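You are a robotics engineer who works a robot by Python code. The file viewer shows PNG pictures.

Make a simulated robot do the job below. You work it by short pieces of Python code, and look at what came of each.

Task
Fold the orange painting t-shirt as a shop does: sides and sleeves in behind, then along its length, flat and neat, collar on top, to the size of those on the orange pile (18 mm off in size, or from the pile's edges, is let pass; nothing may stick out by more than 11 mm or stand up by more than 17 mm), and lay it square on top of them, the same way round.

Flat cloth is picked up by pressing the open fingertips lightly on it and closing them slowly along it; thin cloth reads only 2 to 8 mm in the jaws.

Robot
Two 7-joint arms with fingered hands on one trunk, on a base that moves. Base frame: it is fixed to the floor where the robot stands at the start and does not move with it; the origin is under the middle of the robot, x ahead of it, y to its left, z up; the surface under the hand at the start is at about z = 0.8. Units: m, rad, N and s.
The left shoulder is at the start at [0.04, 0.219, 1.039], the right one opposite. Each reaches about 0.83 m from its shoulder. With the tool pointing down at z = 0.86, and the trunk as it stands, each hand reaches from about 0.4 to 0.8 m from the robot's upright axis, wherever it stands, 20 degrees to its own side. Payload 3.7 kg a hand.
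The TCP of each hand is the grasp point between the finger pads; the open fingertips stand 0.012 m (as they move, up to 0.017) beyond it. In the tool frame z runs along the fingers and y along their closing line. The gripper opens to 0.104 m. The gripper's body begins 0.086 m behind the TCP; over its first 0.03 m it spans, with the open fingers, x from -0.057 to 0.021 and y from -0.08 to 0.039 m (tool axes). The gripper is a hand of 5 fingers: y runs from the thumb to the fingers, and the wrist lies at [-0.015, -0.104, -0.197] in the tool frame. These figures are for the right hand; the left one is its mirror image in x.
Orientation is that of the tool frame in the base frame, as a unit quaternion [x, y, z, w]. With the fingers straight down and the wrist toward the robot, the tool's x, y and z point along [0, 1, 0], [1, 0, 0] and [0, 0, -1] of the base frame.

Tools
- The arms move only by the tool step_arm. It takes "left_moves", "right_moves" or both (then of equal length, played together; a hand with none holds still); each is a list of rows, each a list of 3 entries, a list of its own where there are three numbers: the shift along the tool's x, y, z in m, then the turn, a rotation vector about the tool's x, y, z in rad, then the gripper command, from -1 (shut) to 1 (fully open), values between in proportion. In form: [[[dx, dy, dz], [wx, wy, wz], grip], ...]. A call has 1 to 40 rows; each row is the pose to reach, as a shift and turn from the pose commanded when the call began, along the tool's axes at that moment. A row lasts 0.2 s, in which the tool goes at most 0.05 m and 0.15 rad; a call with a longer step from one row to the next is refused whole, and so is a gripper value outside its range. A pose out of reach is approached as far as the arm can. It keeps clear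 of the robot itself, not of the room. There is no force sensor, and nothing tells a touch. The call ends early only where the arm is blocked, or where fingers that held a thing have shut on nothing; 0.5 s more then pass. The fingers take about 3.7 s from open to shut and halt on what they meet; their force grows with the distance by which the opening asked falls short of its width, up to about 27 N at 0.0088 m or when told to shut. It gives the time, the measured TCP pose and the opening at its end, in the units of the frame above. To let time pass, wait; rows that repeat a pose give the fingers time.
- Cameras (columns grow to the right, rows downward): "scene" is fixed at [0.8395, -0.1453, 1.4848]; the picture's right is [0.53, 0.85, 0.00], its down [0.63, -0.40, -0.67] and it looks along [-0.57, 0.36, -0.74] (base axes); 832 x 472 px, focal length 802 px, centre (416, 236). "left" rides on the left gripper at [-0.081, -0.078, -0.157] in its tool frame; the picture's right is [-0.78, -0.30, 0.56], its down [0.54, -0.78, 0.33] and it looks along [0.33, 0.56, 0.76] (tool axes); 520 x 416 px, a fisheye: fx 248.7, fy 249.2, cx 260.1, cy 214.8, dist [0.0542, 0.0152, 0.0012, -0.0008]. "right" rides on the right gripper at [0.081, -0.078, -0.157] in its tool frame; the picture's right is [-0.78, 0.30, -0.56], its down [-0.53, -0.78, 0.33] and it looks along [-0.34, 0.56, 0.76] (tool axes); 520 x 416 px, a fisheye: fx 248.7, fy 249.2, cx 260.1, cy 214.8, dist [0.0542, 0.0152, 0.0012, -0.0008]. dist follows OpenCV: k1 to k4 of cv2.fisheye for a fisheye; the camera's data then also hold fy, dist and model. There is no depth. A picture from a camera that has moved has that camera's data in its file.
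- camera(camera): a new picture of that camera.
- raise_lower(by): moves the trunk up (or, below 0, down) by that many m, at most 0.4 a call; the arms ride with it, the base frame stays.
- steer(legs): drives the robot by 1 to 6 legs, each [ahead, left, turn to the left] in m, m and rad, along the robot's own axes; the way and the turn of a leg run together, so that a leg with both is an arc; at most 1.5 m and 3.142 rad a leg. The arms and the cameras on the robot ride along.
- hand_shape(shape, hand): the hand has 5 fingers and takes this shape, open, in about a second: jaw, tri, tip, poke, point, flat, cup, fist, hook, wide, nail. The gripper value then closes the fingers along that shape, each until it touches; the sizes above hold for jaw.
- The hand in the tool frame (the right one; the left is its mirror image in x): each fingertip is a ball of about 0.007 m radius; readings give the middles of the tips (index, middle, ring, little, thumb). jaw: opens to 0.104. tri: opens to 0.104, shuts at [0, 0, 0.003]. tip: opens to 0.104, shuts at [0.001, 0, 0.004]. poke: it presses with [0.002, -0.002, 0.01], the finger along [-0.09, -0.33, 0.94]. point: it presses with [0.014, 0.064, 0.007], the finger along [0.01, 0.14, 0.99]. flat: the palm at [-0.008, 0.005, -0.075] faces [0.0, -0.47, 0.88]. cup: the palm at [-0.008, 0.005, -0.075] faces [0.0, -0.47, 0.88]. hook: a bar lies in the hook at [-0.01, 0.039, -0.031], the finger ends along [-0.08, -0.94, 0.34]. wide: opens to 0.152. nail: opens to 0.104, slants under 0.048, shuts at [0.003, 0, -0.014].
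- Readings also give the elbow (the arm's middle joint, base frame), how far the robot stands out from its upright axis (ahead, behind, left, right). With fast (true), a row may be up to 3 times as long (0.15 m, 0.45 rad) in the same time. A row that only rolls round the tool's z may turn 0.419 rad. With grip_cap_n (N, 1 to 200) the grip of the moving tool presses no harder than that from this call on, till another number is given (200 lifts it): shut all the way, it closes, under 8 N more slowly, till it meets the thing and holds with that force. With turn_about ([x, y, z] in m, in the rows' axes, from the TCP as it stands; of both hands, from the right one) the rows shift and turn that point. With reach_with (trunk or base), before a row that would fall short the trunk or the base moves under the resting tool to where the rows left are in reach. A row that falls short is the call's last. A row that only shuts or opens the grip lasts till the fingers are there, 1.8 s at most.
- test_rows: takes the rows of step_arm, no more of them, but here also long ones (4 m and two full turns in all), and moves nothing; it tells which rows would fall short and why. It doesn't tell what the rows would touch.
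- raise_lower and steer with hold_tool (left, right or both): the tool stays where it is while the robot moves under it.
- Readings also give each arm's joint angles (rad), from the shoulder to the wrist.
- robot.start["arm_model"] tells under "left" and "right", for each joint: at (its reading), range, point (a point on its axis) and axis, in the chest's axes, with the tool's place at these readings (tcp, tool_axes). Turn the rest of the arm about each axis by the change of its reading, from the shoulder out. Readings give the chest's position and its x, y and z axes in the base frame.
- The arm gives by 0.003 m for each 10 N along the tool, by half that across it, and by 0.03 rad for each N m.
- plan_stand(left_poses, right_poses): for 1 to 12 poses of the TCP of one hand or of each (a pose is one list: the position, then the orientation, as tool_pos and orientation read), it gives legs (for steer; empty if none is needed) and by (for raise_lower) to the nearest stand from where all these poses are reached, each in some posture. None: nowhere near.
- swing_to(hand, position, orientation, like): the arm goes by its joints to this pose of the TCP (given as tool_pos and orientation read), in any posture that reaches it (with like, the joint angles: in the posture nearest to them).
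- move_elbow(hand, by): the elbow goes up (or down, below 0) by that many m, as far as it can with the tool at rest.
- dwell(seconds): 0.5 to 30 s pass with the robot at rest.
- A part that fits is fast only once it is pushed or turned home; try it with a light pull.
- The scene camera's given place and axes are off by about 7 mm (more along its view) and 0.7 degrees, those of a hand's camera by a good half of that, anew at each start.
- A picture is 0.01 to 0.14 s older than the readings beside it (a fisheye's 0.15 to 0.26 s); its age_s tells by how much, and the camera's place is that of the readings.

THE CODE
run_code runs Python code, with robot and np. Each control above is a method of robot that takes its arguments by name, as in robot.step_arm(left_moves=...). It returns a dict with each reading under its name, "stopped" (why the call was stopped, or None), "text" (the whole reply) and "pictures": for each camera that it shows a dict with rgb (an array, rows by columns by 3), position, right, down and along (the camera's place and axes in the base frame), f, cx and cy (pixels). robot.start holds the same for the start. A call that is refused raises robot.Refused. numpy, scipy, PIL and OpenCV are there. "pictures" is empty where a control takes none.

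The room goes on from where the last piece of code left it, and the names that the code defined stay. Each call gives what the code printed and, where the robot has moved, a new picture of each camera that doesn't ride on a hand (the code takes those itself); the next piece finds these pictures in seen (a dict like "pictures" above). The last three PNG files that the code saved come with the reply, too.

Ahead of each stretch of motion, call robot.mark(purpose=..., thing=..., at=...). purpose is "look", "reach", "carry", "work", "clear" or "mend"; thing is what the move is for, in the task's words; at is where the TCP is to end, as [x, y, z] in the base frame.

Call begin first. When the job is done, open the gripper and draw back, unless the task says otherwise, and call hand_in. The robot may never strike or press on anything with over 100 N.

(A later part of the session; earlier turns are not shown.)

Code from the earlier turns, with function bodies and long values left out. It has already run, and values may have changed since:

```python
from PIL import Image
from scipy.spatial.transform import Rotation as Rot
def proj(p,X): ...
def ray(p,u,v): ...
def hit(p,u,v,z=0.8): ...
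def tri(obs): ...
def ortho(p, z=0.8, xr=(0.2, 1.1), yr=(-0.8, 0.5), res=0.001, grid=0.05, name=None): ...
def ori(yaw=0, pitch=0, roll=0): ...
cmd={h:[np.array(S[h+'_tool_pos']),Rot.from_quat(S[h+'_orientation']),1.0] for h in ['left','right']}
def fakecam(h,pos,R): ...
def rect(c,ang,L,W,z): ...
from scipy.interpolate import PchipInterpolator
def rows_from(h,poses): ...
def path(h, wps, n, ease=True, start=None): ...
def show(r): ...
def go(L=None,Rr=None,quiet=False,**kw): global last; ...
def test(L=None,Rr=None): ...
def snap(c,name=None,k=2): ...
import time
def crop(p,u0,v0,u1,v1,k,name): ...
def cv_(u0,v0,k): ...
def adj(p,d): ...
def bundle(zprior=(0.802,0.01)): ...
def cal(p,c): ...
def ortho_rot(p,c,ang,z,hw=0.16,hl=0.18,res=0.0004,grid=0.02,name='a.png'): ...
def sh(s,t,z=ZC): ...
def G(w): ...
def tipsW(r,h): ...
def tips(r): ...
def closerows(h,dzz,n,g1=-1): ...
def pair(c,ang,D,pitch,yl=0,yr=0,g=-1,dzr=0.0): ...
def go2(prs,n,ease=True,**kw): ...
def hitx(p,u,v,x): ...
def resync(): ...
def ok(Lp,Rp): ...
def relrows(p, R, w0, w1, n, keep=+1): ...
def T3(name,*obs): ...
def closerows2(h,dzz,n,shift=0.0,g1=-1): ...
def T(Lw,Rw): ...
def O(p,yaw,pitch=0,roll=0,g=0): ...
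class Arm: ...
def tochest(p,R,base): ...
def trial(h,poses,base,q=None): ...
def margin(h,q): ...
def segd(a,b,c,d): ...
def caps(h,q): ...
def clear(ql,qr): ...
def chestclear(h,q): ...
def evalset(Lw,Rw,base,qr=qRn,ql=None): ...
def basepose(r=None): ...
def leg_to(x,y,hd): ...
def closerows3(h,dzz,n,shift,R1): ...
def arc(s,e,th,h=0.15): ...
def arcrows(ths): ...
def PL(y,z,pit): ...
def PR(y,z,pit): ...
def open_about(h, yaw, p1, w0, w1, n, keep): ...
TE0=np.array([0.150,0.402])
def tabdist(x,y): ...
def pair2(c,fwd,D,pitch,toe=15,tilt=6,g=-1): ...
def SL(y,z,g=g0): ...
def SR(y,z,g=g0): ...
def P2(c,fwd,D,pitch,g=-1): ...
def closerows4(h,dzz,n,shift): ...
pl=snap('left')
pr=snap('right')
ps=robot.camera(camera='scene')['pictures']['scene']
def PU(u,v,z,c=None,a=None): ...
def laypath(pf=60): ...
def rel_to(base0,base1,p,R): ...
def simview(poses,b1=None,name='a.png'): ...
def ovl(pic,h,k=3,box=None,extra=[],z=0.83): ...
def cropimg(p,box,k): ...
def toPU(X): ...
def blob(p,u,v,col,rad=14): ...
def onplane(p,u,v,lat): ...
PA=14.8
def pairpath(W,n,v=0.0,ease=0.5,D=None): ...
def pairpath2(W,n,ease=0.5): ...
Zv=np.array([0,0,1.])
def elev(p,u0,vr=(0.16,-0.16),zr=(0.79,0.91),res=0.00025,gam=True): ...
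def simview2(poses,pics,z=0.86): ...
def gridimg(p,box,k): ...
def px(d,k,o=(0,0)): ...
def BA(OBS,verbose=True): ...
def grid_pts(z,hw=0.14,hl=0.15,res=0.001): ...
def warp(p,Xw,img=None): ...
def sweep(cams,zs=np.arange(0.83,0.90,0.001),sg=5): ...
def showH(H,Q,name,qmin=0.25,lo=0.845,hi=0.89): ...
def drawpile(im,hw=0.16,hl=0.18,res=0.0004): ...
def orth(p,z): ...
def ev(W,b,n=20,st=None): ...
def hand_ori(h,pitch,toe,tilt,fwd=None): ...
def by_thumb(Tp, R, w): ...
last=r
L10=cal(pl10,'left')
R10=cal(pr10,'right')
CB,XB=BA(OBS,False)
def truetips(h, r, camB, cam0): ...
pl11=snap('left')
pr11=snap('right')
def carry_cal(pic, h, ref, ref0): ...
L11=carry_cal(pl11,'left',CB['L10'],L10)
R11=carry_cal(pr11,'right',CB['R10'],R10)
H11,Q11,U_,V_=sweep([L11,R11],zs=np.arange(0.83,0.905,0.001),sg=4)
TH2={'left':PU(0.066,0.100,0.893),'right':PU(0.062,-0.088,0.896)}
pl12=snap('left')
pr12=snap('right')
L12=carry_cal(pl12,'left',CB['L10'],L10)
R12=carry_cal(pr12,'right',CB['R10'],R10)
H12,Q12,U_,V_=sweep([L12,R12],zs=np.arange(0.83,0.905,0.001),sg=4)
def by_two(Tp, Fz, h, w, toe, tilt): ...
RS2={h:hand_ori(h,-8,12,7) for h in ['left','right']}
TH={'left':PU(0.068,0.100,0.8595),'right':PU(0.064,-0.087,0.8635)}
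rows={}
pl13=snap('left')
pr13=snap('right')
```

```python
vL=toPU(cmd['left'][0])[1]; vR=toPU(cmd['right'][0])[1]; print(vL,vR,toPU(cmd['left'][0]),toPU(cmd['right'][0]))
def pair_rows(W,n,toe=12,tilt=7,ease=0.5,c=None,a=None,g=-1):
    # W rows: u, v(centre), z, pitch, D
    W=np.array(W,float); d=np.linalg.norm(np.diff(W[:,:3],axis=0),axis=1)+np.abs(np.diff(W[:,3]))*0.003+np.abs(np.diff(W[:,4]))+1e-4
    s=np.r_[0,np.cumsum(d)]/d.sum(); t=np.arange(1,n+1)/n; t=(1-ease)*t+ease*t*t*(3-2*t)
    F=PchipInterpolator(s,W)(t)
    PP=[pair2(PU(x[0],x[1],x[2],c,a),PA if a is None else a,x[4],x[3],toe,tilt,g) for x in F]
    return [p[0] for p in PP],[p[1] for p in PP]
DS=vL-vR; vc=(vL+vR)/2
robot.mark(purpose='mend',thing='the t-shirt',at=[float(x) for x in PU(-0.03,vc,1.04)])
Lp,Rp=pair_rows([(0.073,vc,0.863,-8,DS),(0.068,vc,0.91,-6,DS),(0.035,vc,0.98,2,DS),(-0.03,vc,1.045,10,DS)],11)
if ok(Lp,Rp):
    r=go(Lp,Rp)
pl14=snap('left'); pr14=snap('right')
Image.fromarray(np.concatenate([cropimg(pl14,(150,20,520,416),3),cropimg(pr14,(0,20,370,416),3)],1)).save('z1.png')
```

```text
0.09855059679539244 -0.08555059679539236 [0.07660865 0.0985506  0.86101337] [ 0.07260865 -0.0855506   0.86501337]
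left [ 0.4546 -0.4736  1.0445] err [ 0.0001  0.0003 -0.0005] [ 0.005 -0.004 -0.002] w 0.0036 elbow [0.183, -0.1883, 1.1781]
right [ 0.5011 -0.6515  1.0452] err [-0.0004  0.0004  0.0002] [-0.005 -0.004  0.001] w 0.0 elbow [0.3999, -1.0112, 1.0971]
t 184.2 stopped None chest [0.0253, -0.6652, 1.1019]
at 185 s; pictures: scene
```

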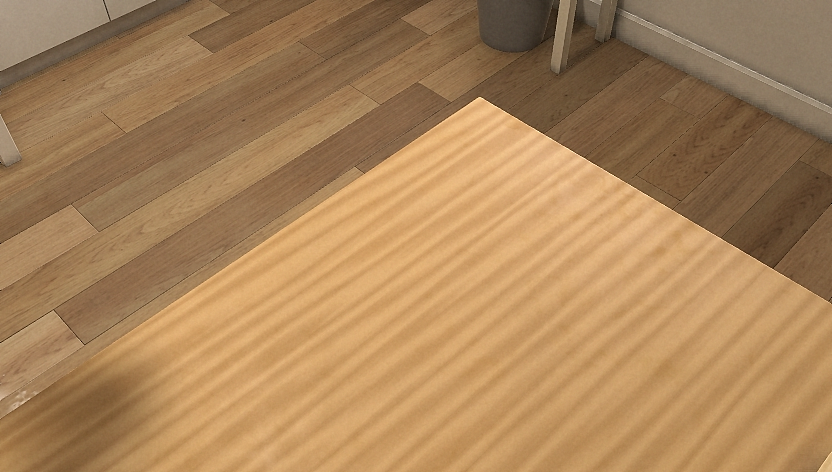

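```python
Image.fromarray(np.concatenate([cropimg(pl14,(150,20,520,416),2),cropimg(pr14,(0,20,370,416),2)],1)).save('y1.png')
for h in ['left','right']: print(h,tips(last) if False else np.array(last[h+'_fingertips']).round(4))
```

```text
left [[-0.005   0.0127  0.0054]
 [ 0.011   0.0078  0.0037]
 [ 0.0287  0.0035 -0.0005]
 [ 0.0432  0.0055 -0.012 ]
 [-0.0045  0.0019 -0.0014]]
right [[ 0.0064  0.0133  0.0069]
 [-0.0118  0.0055  0.0031]
 [-0.0278  0.0019  0.0003]
 [-0.0427  0.0036 -0.0121]
 [ 0.0032  0.0017  0.0002]]
at 185 s; pictures: y1.png
```

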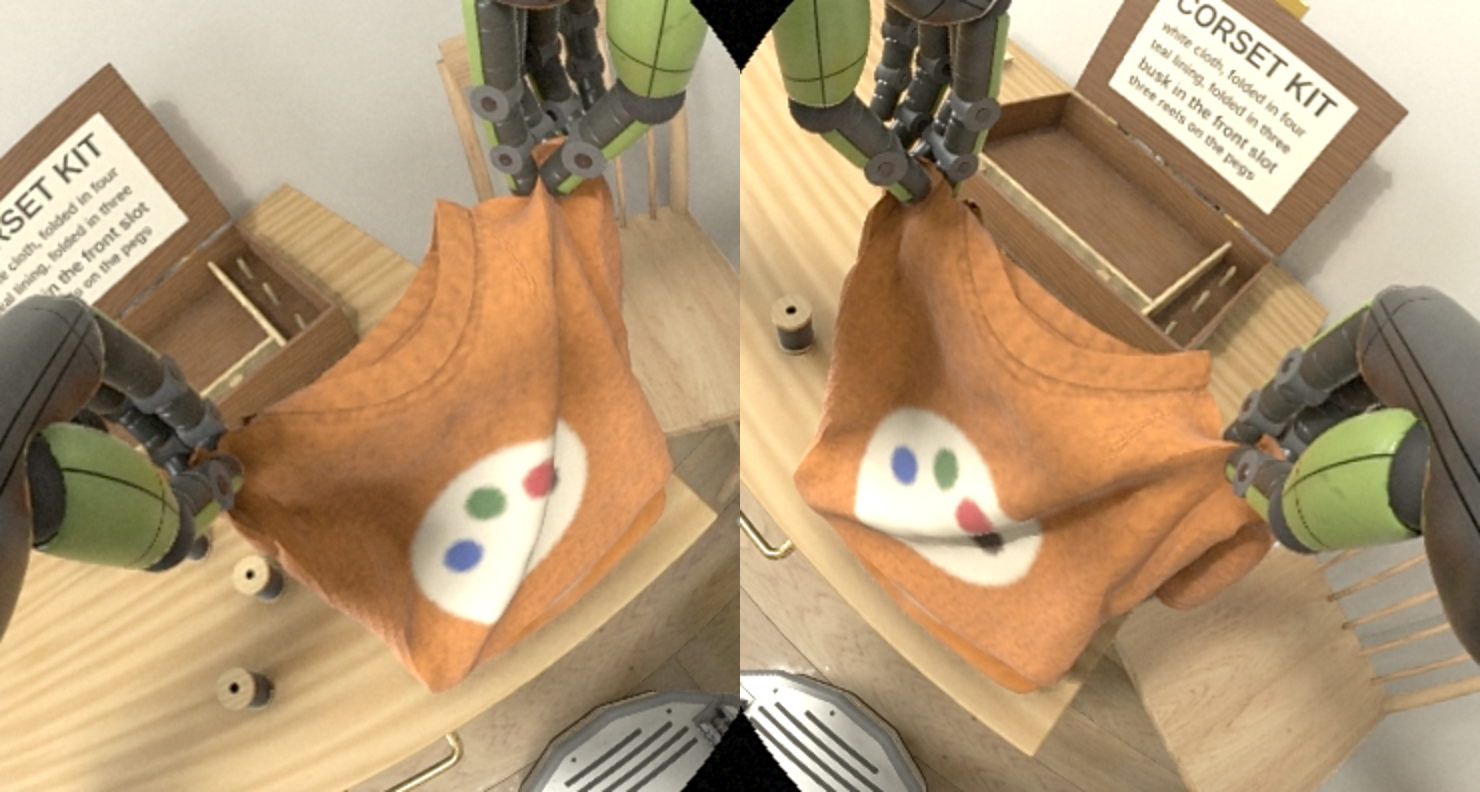

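```python
Image.fromarray(np.concatenate([cropimg(pl14,(380,60,520,300),5),cropimg(pr14,(160,160,300,400),5)],1)).save('y2.png')
L14=carry_cal(pl14,'left',CB['L10'],L10); R14=carry_cal(pr14,'right',CB['R10'],R10)
Image.fromarray(np.concatenate([orth(L14,0.85),orth(R14,0.85)],1)).save('o3.png')
print(toPU(R14['position']),toPU(L14['position']))
```

```text
[-0.14954683 -0.0489191   1.18804075] [-0.14710911  0.05562134  1.18616045]
at 185 s; pictures: y2.png, o3.png
```

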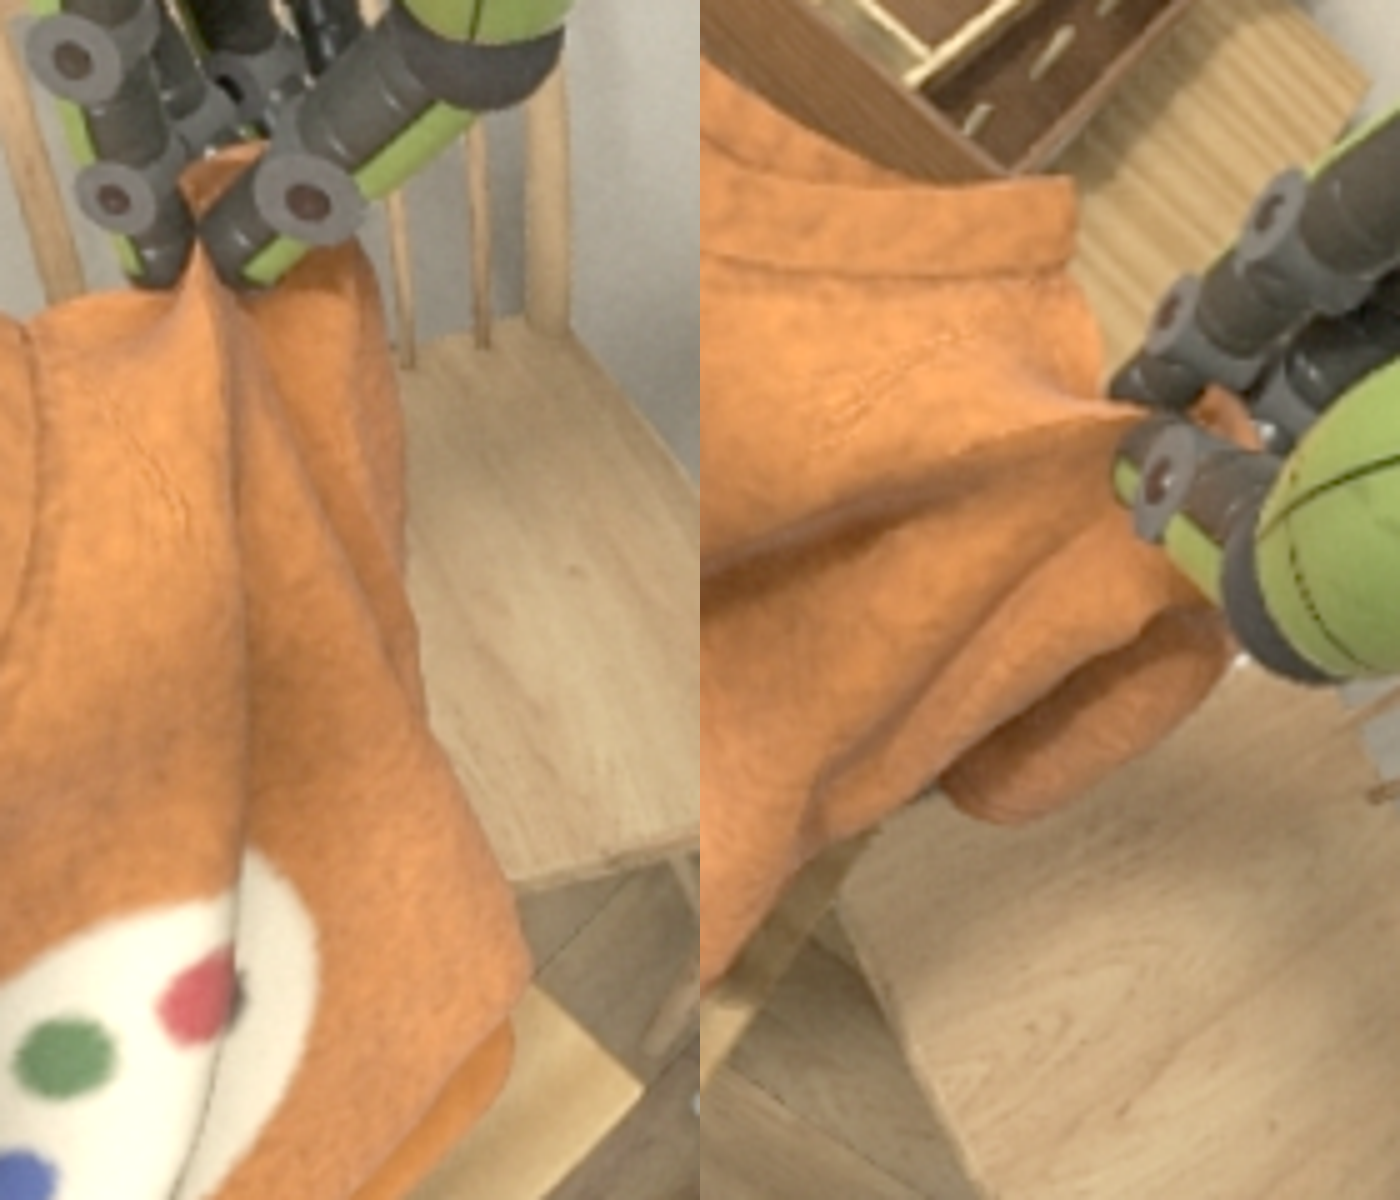

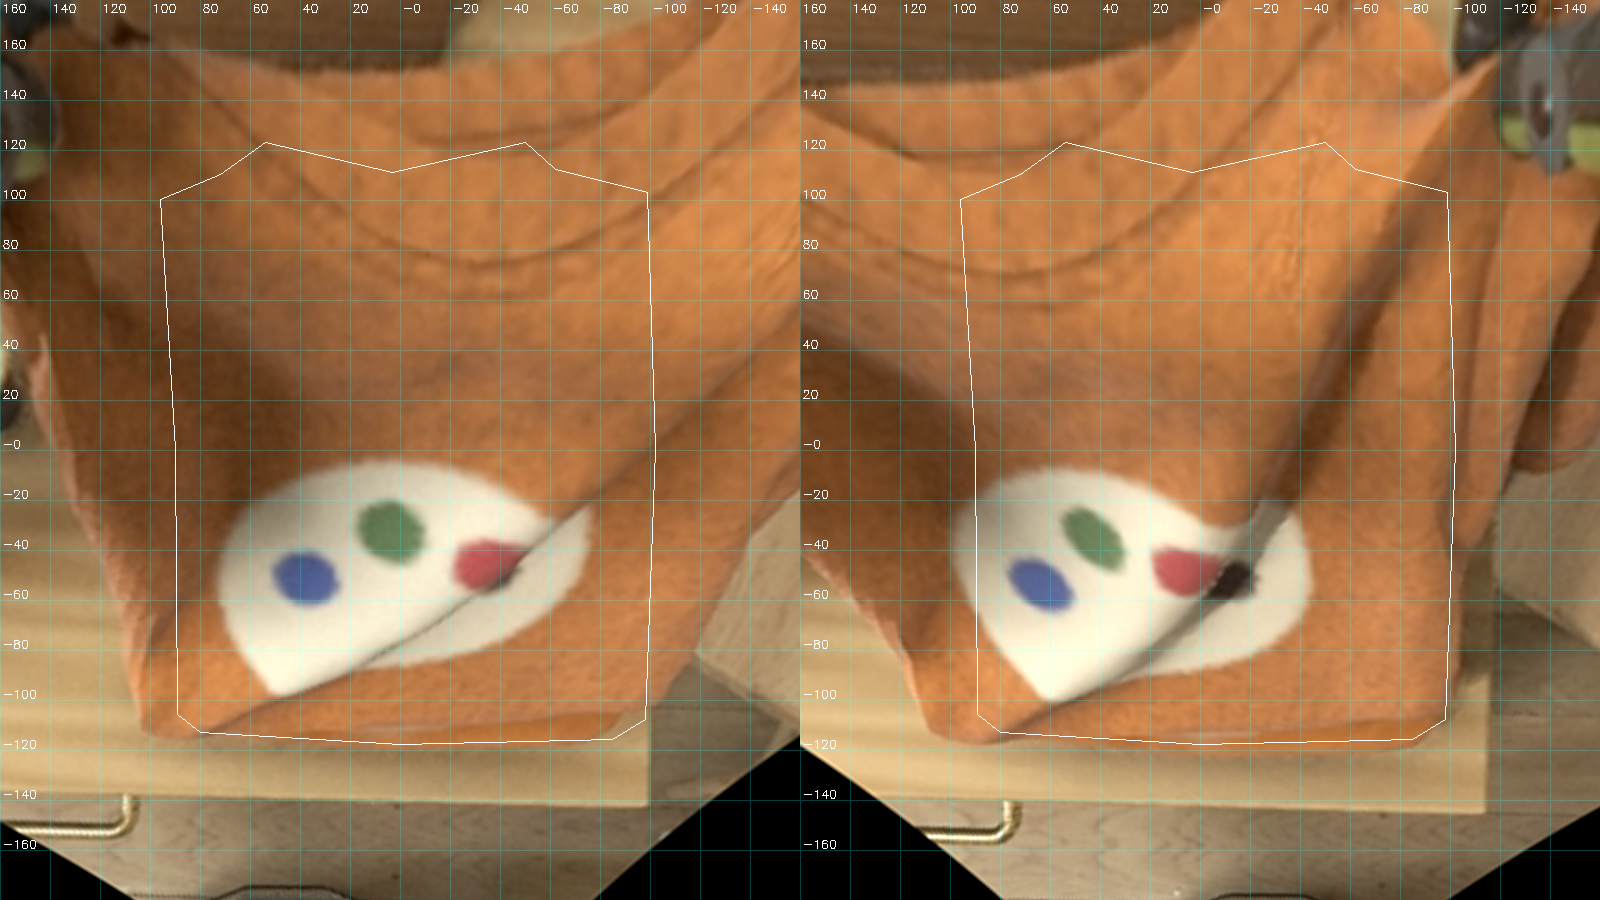

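```python
r=robot.raise_lower(by=0.115); last=r; print(r['stopped'],basepose(),r['left_width'],r['right_width']); resync()
pl15=snap('left'); pr15=snap('right')
Image.fromarray(np.concatenate([cropimg(pl15,(150,20,520,416),2),cropimg(pr15,(0,20,370,416),2)],1)).save('y1.png')
print(toPU(cmd['left'][0]),toPU(cmd['right'][0]))
```

```text
None (0.0256, -0.6646, np.float64(14.094761760218251), 1.2155) 0.0026 0.0
left [-0.0011  0.0002  0.0011]
right [-0.001  -0.0004  0.0012]
[-0.03085719  0.09922395  1.16008562] [-0.03080604 -0.08548004  1.16076758]
at 190 s; pictures: scene, y1.png
```

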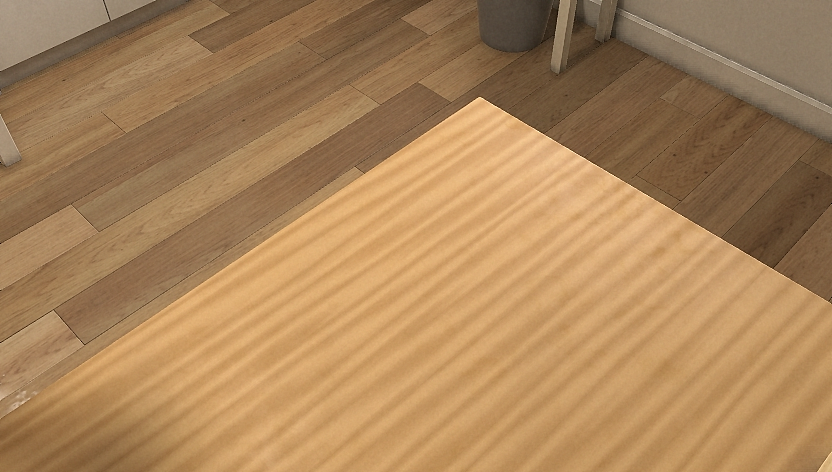

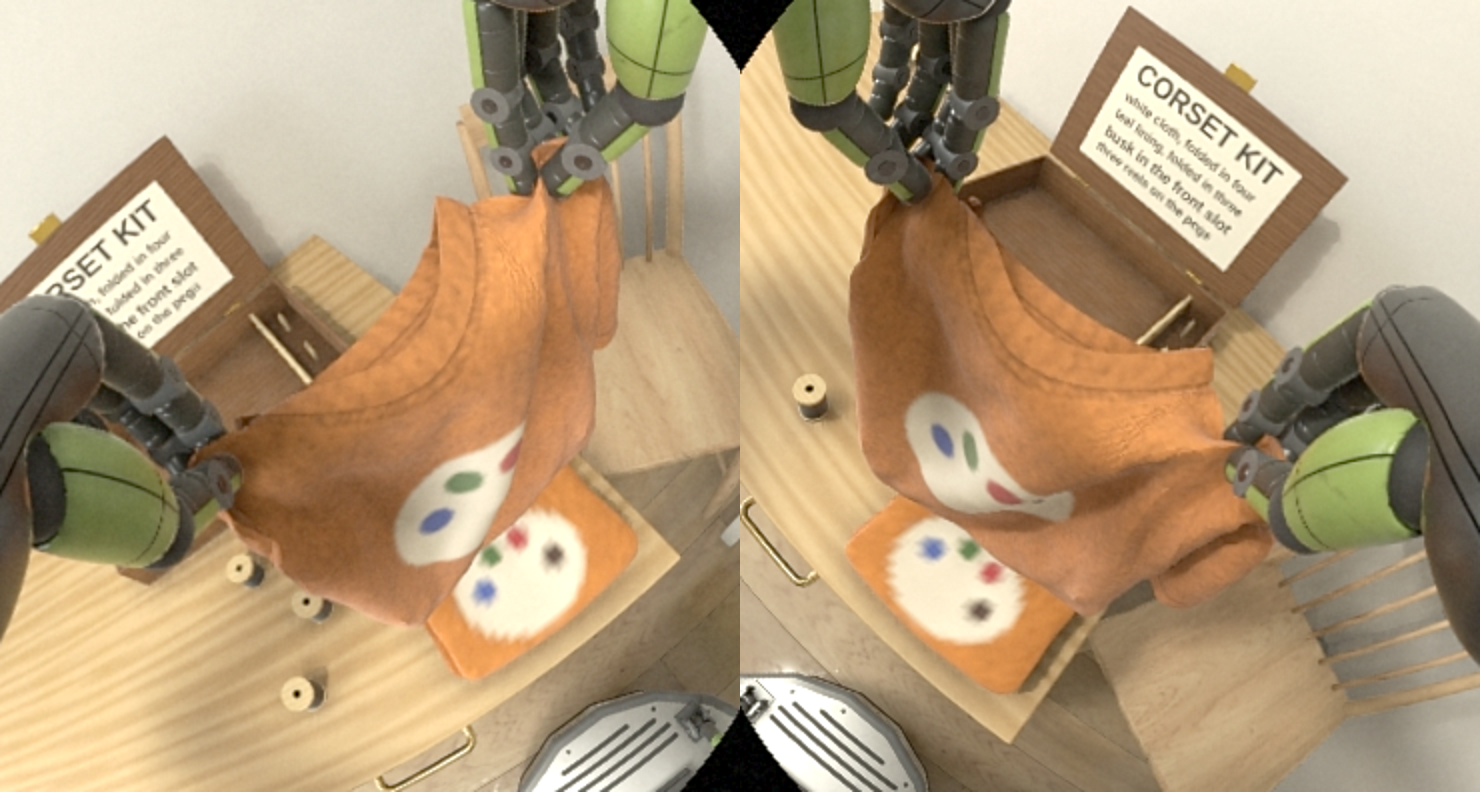

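```python
Lp,Rp=pair_rows([(-0.031,vc,1.16,10,DS),(-0.005,vc,1.26,18,DS),(0.03,vc,1.375,28,DS)],10)
if ok(Lp,Rp):
    r=go(Lp,Rp)
time.sleep(0.5)
pl16=snap('left'); pr16=snap('right')
Image.fromarray(np.concatenate([cropimg(pl16,(150,20,520,416),2),cropimg(pr16,(0,20,370,416),2)],1)).save('y1.png')
```

```text
left [ 0.5126 -0.4593  1.3754] err [ 0.0001 -0.0007  0.0004] [-0.006  0.003  0.003] w 0.0026 elbow [0.1808, -0.223, 1.3701]
right [ 0.5611 -0.6366  1.3741] err [ 0.0015 -0.     -0.0009] [ 0.008  0.002 -0.001] w 0.0 elbow [0.4041, -0.9661, 1.3099]
t 193.6 stopped None chest [0.0269, -0.6648, 1.218]
at 195 s; pictures: scene, y1.png
```

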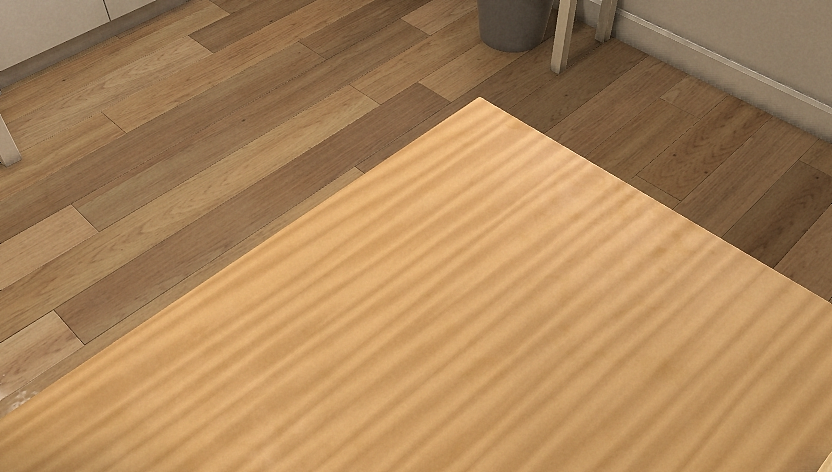

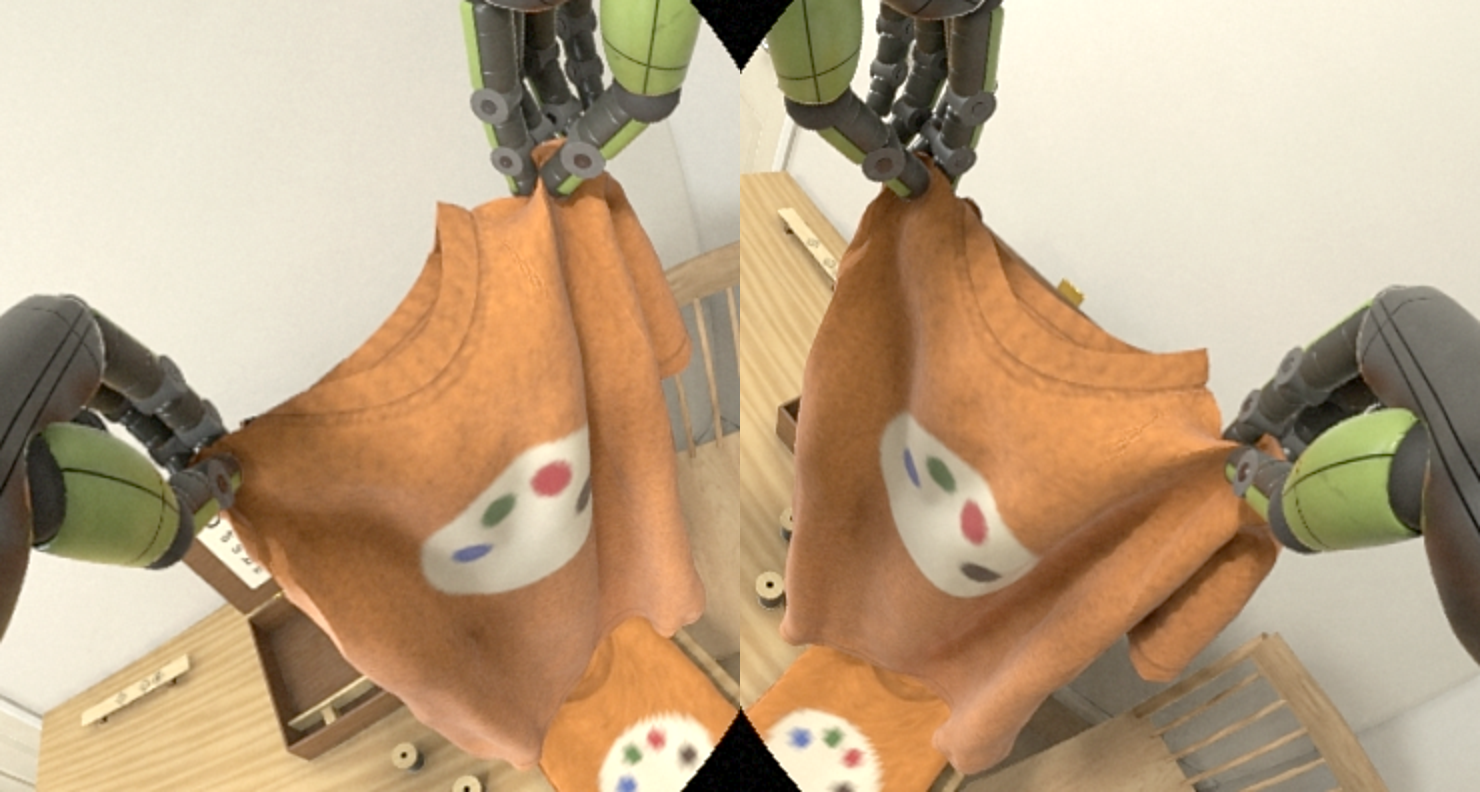

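```python
sh={'left':np.array([0.0007,0.0007,-0.0004,-0.005,0.0056,-0.0065]),'right':np.array([0.0024,-0.0014,0.0015,0.0055,0.0008,-0.0117])}
def cal2(p,h): return adj(cal(p,h),sh[h])
L16=cal2(pl16,'left'); R16=cal2(pr16,'right')
for n,l,r_ in [('hemL',(150+530/2,20+768/2),((790-740)/2,20+641/2)),('hemR',(150+700/2,20+622/2),((975-740)/2,20+772/2)),('cuffR',(150+683/2,20+372/2),((1165-740)/2,20+680/2))]:
    X,e=tri([(L16,*l),(R16,*r_)]); print(n,toPU(X).round(4),np.round(e,4))
for n,(u,v) in dict(busk1=(150+85/2,20+715/2),busk2=(150+188/2,20+662/2),tabfar=(150+42/2,20+712/2)).items(): print(n,toPU(hit(L16,u,v,0.815 if n[0]=='b' else 0.803)).round(3))
Sx=cal(seen['scene'],'scene')
ortho_rot(Sx,PU(0.15,0.72,0)[:2],13,0.803,hw=0.36,hl=0.36,res=0.0008,grid=0.04,name='o1.png');
print(PU(0.15,0.72,0), tabdist(*PU(0.15,0.72,0)[:2]))
```

```text
hemL [0.0048 0.1011 0.8708] [0.0031 0.0031]
hemR [ 0.0193 -0.1325  0.8561] [0.0044 0.0044]
cuffR [ 0.0581 -0.1624  1.1842] [0.0041 0.0041]
busk1 [0.492 0.824 0.815]
busk2 [0.472 0.53  0.815]
tabfar [0.583 1.    0.803]
[0.46979694 0.17291876 0.        ] -0.26006850379391944
at 195 s; pictures: o1.png
```

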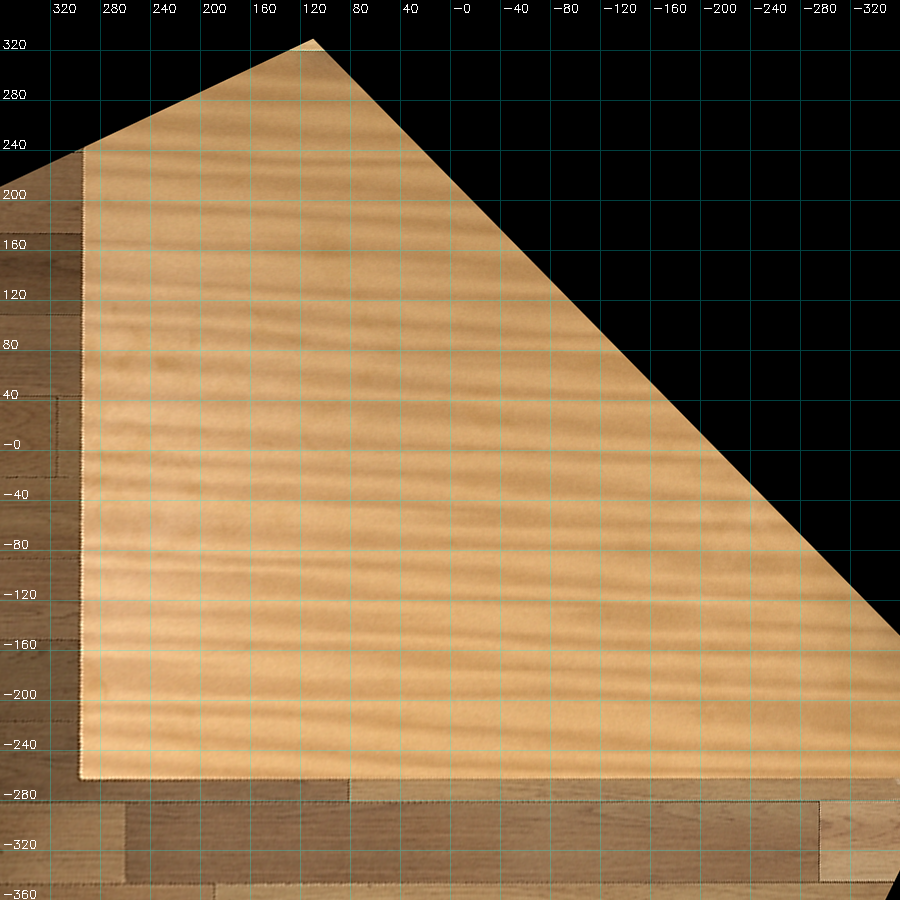

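```python
WA=13.0; WC=TE0+0.25*np.array([np.sin(np.radians(WA)),-np.cos(np.radians(WA))])
def WU(u,v,z): return PU(u,v,z,WC,WA)
def toW(X):
    a=np.radians(WA); d=np.array(X)[:2]-WC
    return np.array([d[0]*np.cos(a)+d[1]*np.sin(a), -d[0]*np.sin(a)+d[1]*np.cos(a), X[2]])
Uw=WU(1,0,0)-WU(0,0,0); Vw=WU(0,1,0)-WU(0,0,0)
robot.mark(purpose='mend',thing='the t-shirt',at=[float(x) for x in WU(0.24,0,1.42)])
Lp,Rp=pair_rows([(0.03,vc,1.375,28,DS),(0.03,vc,1.42,34,DS+0.004)],4)
if ok(Lp,Rp):
    r=go(Lp,Rp,quiet=True)
    xy=WU(-0.305,0,0); leg=leg_to(xy[0],xy[1],WA); print(leg)
    r=robot.steer(legs=[leg]); last=r; print(r['stopped'],basepose(),r['left_width'],r['right_width']); resync()
    print(toW(cmd['left'][0]),toW(cmd['right'][0]),tabdist(*basepose()[:2]))
time.sleep(0.5)
pl17=snap('left'); pr17=snap('right'); ps17=snap('scene')
Image.fromarray(np.concatenate([cropimg(pl17,(150,20,520,416),2),cropimg(pr17,(0,20,370,416),2)],1)).save('y1.png')
```

```text
[0.06341567840225638, 0.760719657476493, -0.01910719724073716]
None (-0.0948, 0.0835, np.float64(13.57909974460051), 1.218) 0.0026 0.0
left [-0.0005 -0.0009  0.0001]
right [-0.0006 -0.001   0.0004]
[0.21455055 0.08125068 1.4200612 ] [ 0.21970532 -0.10691056  1.41958581] 0.31017270266794655
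at 203 s; pictures: scene, y1.png
```

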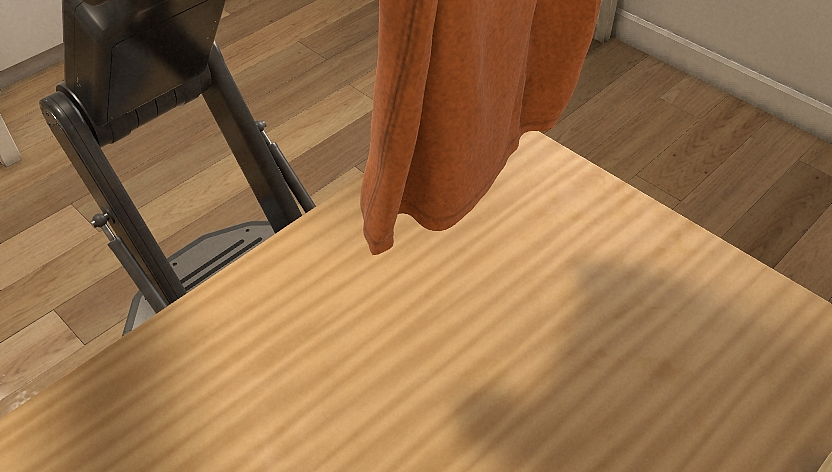

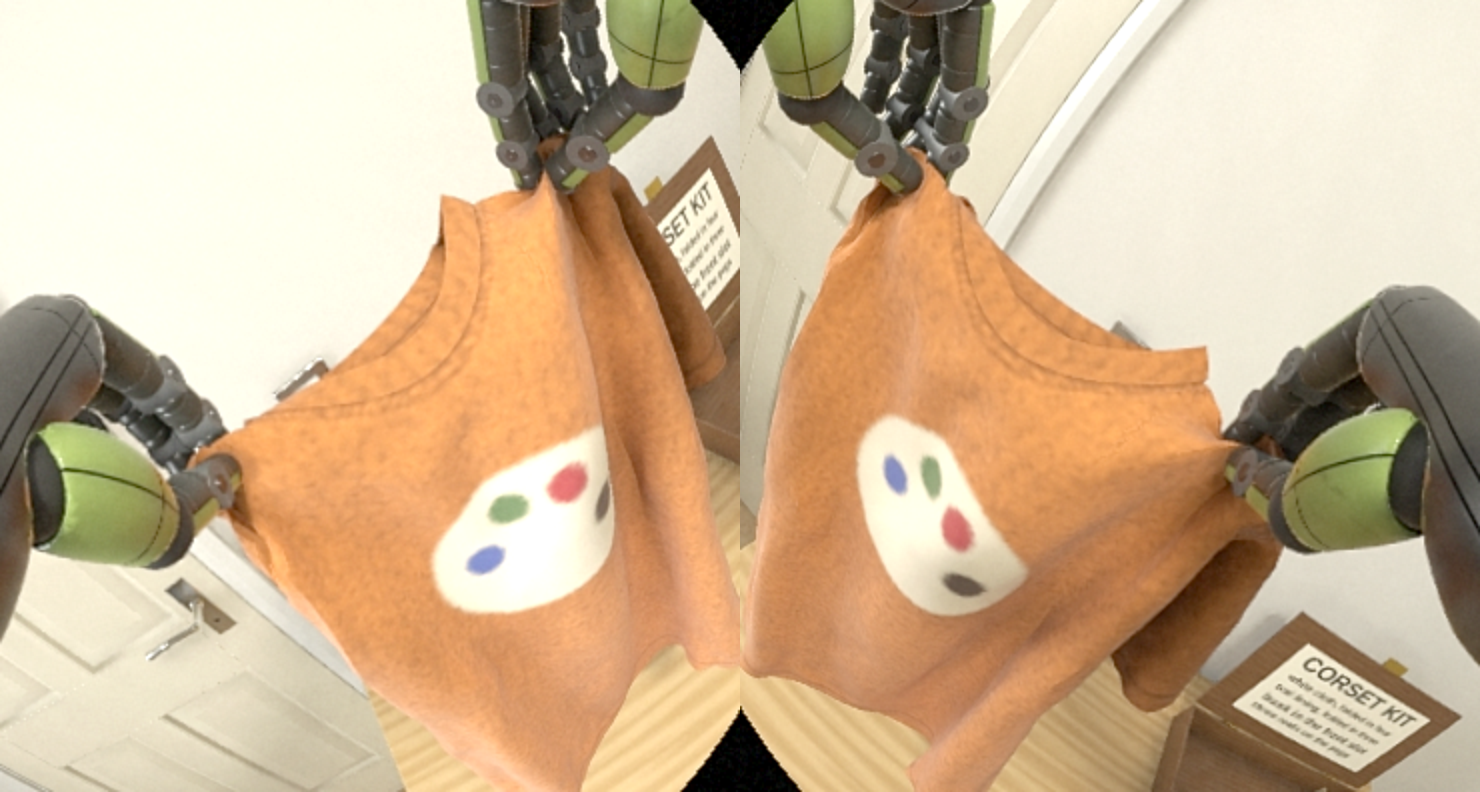

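```python
for n,nm in [('Ps1','o1.png'),('Ps11','o2.png'),('Ps25','o3.png')]:
    ortho_rot(cal(globals()[n],'scene'),WU(0.2,-0.08,0)[:2],13,0.808,hw=0.36,hl=0.30,res=0.0007,grid=0.04,name=nm)
```

```text
at 203 s; pictures: o1.png, o2.png, o3.png
```

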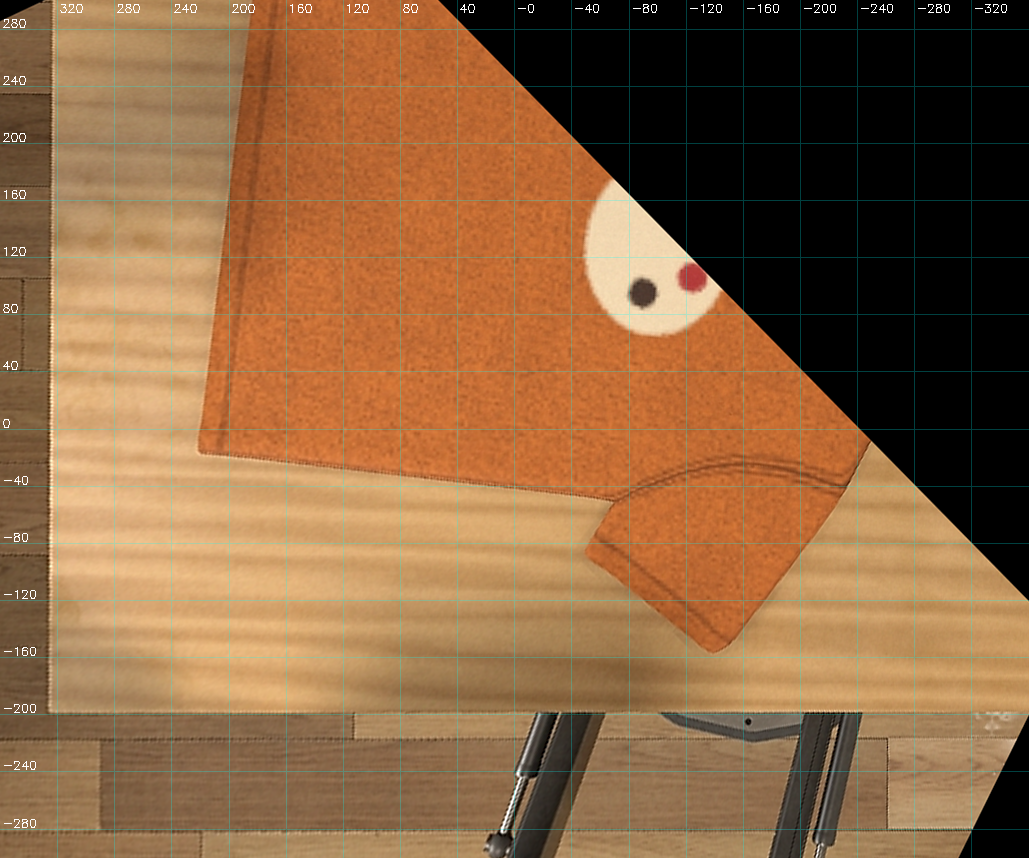

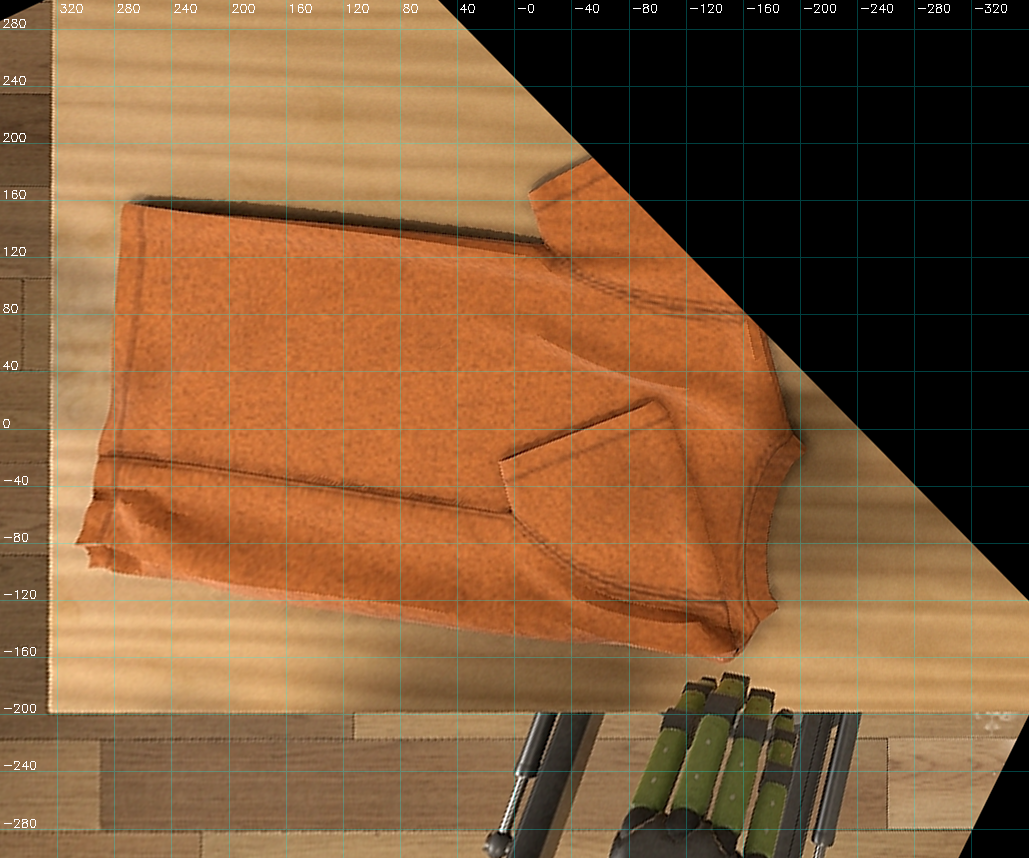

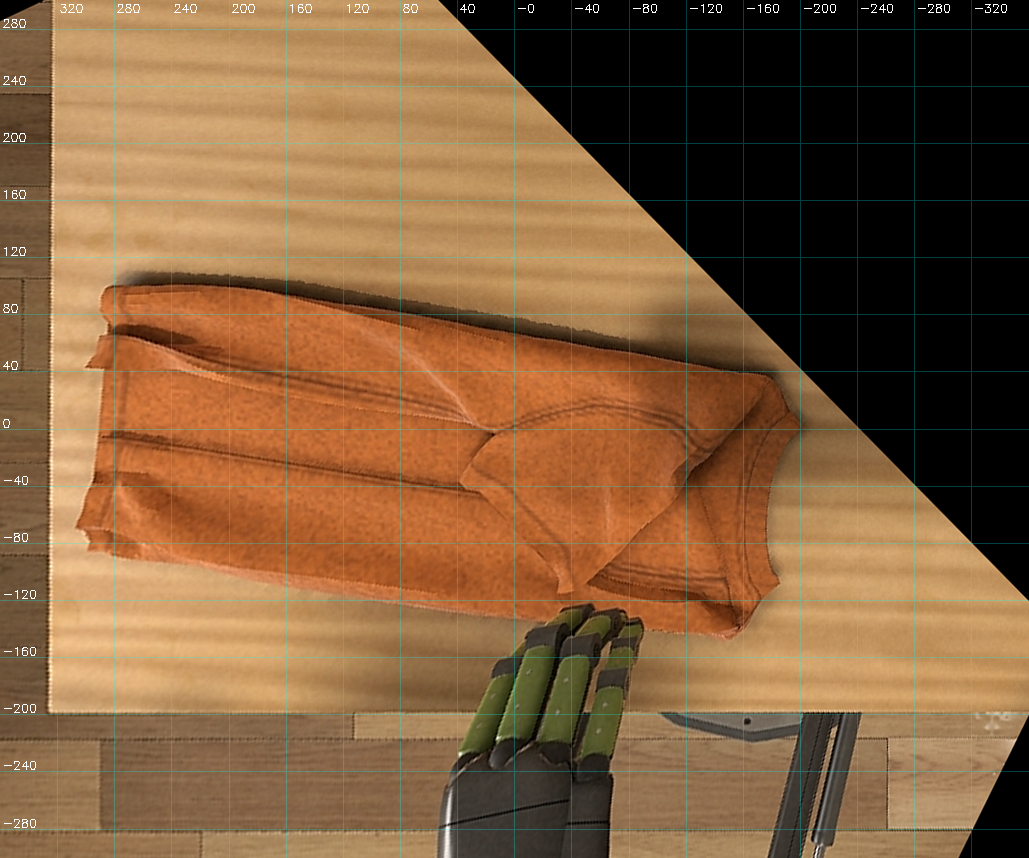

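```python
def OW(u,v,z,yaw,pitch=0,roll=0,g=-1): return (WU(u,v,z),ori(WA+yaw,pitch,roll),g)
def baseW(u,v,hd,cz): p=WU(u,v,0); return (p[0],p[1],WA+hd,cz)
qlN=np.array([1.696,0.7,-1.611,1.88,0.848,-1.03,1.012]); qrN=np.array([1.363,0.756,-1.178,1.881,0.841,-1.152,0.703])
def neutral(b):
    R_=Rot.from_euler('z',b[2],degrees=True); c=R_.apply([0.56,0,0])+[b[0],b[1],b[3]-0.12]
    return pair2(c,b[2],0.30,18,22,2)
def evW(Lw,Rw,b,n=12):
    N=neutral(b)
    Lp=path('left',[Lw[0]],6,start=N[0])+path('left',Lw[1:],n,start=Lw[0]); Rp=path('right',[Rw[0]],6,start=N[1])+path('right',Rw[1:],n,start=Rw[0])
    ol=trial('left',[N[0]]+Lp,b,qlN)[6:]; orr=trial('right',[N[1]]+Rp,b,qrN)[6:]
    e=max(a[1] for a in ol+orr); m=min([margin('left',a[0]) for a in ol]+[margin('right',a[0]) for a in orr])
    c=min(clear(a[0],b_[0]) for a,b_ in zip(ol,orr)); cc=min([chestclear('left',a[0]) for a in ol]+[chestclear('right',a[0]) for a in orr])
    return e,m,c,cc
v0=-0.04
t0=time.time(); res=[]
for hd in [25,37,50]:
  for bv in [-0.1,-0.2,-0.3,-0.4]:
    for (yl,yr,pl_,pr_) in [(65,70,5,20),(80,80,5,15)]:
        b=baseW(-0.295,v0+bv,hd,1.10)
        Lw=[OW(0.117,v0-0.237,0.815,yl,pl_),OW(0.117,v0-0.10,0.95,yl,pl_),OW(0.117,v0+0.04,0.83,yl,pl_)]
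        Rw=[OW(0.43,v0-0.168,0.815,yr,pr_),OW(0.43,v0-0.10,0.88,yr,pr_),OW(0.43,v0-0.03,0.825,yr,pr_)]
        a=evW(Lw,Rw,b)
        Lw=[OW(0.117,v0+0.237,0.815,yl,pl_),OW(0.117,v0+0.10,0.95,yl,pl_),OW(0.117,v0-0.04,0.83,yl,pl_)]
        Rw=[OW(0.43,v0+0.168,0.815,yr,pr_),OW(0.43,v0+0.10,0.88,yr,pr_),OW(0.43,v0+0.03,0.825,yr,pr_)]
        b2=baseW(-0.295,v0+bv+0.2,hd,1.10); a2=evW(Lw,Rw,b2)
        print(hd,bv,yl,yr,'Rflap',np.round(a,3),'Lflap(+0.2)',np.round(a2,3))
print(time.time()-t0)
```

```text
25 -0.1 65 70 Rflap [0.191 0.03  0.067 0.078] Lflap(+0.2) [0.199 0.03  0.068 0.078]
25 -0.1 80 80 Rflap [0.312 0.03  0.074 0.086] Lflap(+0.2) [0.219 0.03  0.056 0.119]
25 -0.2 65 70 Rflap [0.139 0.03  0.071 0.12 ] Lflap(+0.2) [0.086 0.03  0.056 0.124]
25 -0.2 80 80 Rflap [0.14 0.03 0.05 0.14] Lflap(+0.2) [0.113 0.03  0.025 0.141]
25 -0.3 65 70 Rflap [0.035 0.056 0.029 0.148] Lflap(+0.2) [0.042 0.05  0.015 0.147]
25 -0.3 80 80 Rflap [ 0.067  0.03  -0.021  0.165] Lflap(+0.2) [ 0.068  0.03  -0.03   0.161]
25 -0.4 65 70 Rflap [0.099 0.238 0.03  0.185] Lflap(+0.2) [0.12  0.295 0.019 0.184]
25 -0.4 80 80 Rflap [0.135 0.175 0.018 0.193] Lflap(+0.2) [0.132 0.209 0.016 0.188]
37 -0.1 65 70 Rflap [0.339 0.045 0.118 0.067] Lflap(+0.2) [0.255 0.03  0.083 0.064]
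37 -0.1 80 80 Rflap [0.341 0.03  0.108 0.055] Lflap(+0.2) [0.318 0.03  0.109 0.088]
37 -0.2 65 70 Rflap [0.163 0.03  0.096 0.061] Lflap(+0.2) [0.165 0.03  0.093 0.085]
37 -0.2 80 80 Rflap [0.179 0.03  0.087 0.103] Lflap(+0.2) [0.183 0.03  0.086 0.098]
37 -0.3 65 70 Rflap [0.058 0.03  0.084 0.117] Lflap(+0.2) [0.047 0.03  0.08  0.117]
37 -0.3 80 80 Rflap [0.135 0.03  0.086 0.13 ] Lflap(+0.2) [0.079 0.03  0.063 0.133]
37 -0.4 65 70 Rflap [0.043 0.096 0.069 0.159] Lflap(+0.2) [0.042 0.096 0.055 0.158]
37 -0.4 80 80 Rflap [0.072 0.05  0.021 0.177] Lflap(+0.2) [0.084 0.046 0.012 0.175]
50 -0.1 65 70 Rflap [ 0.35   0.03   0.102 -0.045] Lflap(+0.2) [ 0.296  0.03   0.067 -0.042]
50 -0.1 80 80 Rflap [ 0.365  0.03   0.073 -0.045] Lflap(+0.2) [0.395 0.03  0.106 0.021]
50 -0.2 65 70 Rflap [0.316 0.041 0.118 0.064] Lflap(+0.2) [0.214 0.03  0.074 0.029]
50 -0.2 80 80 Rflap [0.332 0.03  0.116 0.063] Lflap(+0.2) [0.29  0.03  0.114 0.066]
50 -0.3 65 70 Rflap [0.156 0.03  0.118 0.085] Lflap(+0.2) [0.12  0.03  0.096 0.071]
50 -0.3 80 80 Rflap [0.163 0.03  0.106 0.067] Lflap(+0.2) [0.157 0.03  0.1   0.094]
50 -0.4 65 70 Rflap [0.079 0.03  0.112 0.133] Lflap(+0.2) [0.045 0.031 0.112 0.132]
50 -0.4 80 80 Rflap [0.06  0.03  0.105 0.137] Lflap(+0.2) [0.07  0.03  0.098 0.136]
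9.426018953323364
at 203 s; pictures: none, as the robot has not moved
```

```python
Sx=cal(ps17,'scene'); S0=cal(ps,'scene')
for n,(u,v) in dict(bin=(515,50),binL=(482,35),leg1=(556,72),leg2=(603,40),wall1=(620,28),wall2=(830,140),cab1=(2,95),cab2=(190,2),legL=(8,165)).items():
    print(n,toW(hit(S0,u,v,0.0)).round(2))
Rr_=cal(pr,'right')
for n,(u,v) in dict(pedal=(50,85),bin=(85,112)).items(): print(n,toW(hit(Rr_,u,v,0)).round(2))
ortho_rot(Rr_,WU(-0.2,0.7,0)[:2],13,0.0,hw=1.0,hl=1.0,res=0.0025,grid=0.2,name='o1.png'); ortho_rot(S0,WU(-0.2,0.7,0)[:2],13,0.0,hw=1.0,hl=1.0,res=0.0025,grid=0.2,name='o2.png'); ortho_rot(cal(pl,'left'),WU(-0.2,0.7,0)[:2],13,0.0,hw=1.0,hl=1.0,res=0.0025,grid=0.2,name='o3.png');
```

```text
bin [-0.73  1.31  0.  ]
binL [-0.86  1.3   0.  ]
leg1 [-0.56  1.31  0.  ]
leg2 [-0.56  1.55  0.  ]
wall1 [-0.56  1.65  0.  ]
wall2 [0.18 1.6  0.  ]
cab1 [-1.67  0.06  0.  ]
cab2 [-1.7   0.75  0.  ]
legL [-1.37 -0.07  0.  ]
pedal [-1.19  1.31  0.  ]
bin [-0.76  1.25  0.  ]
at 203 s; pictures: o1.png, o2.png, o3.png
```

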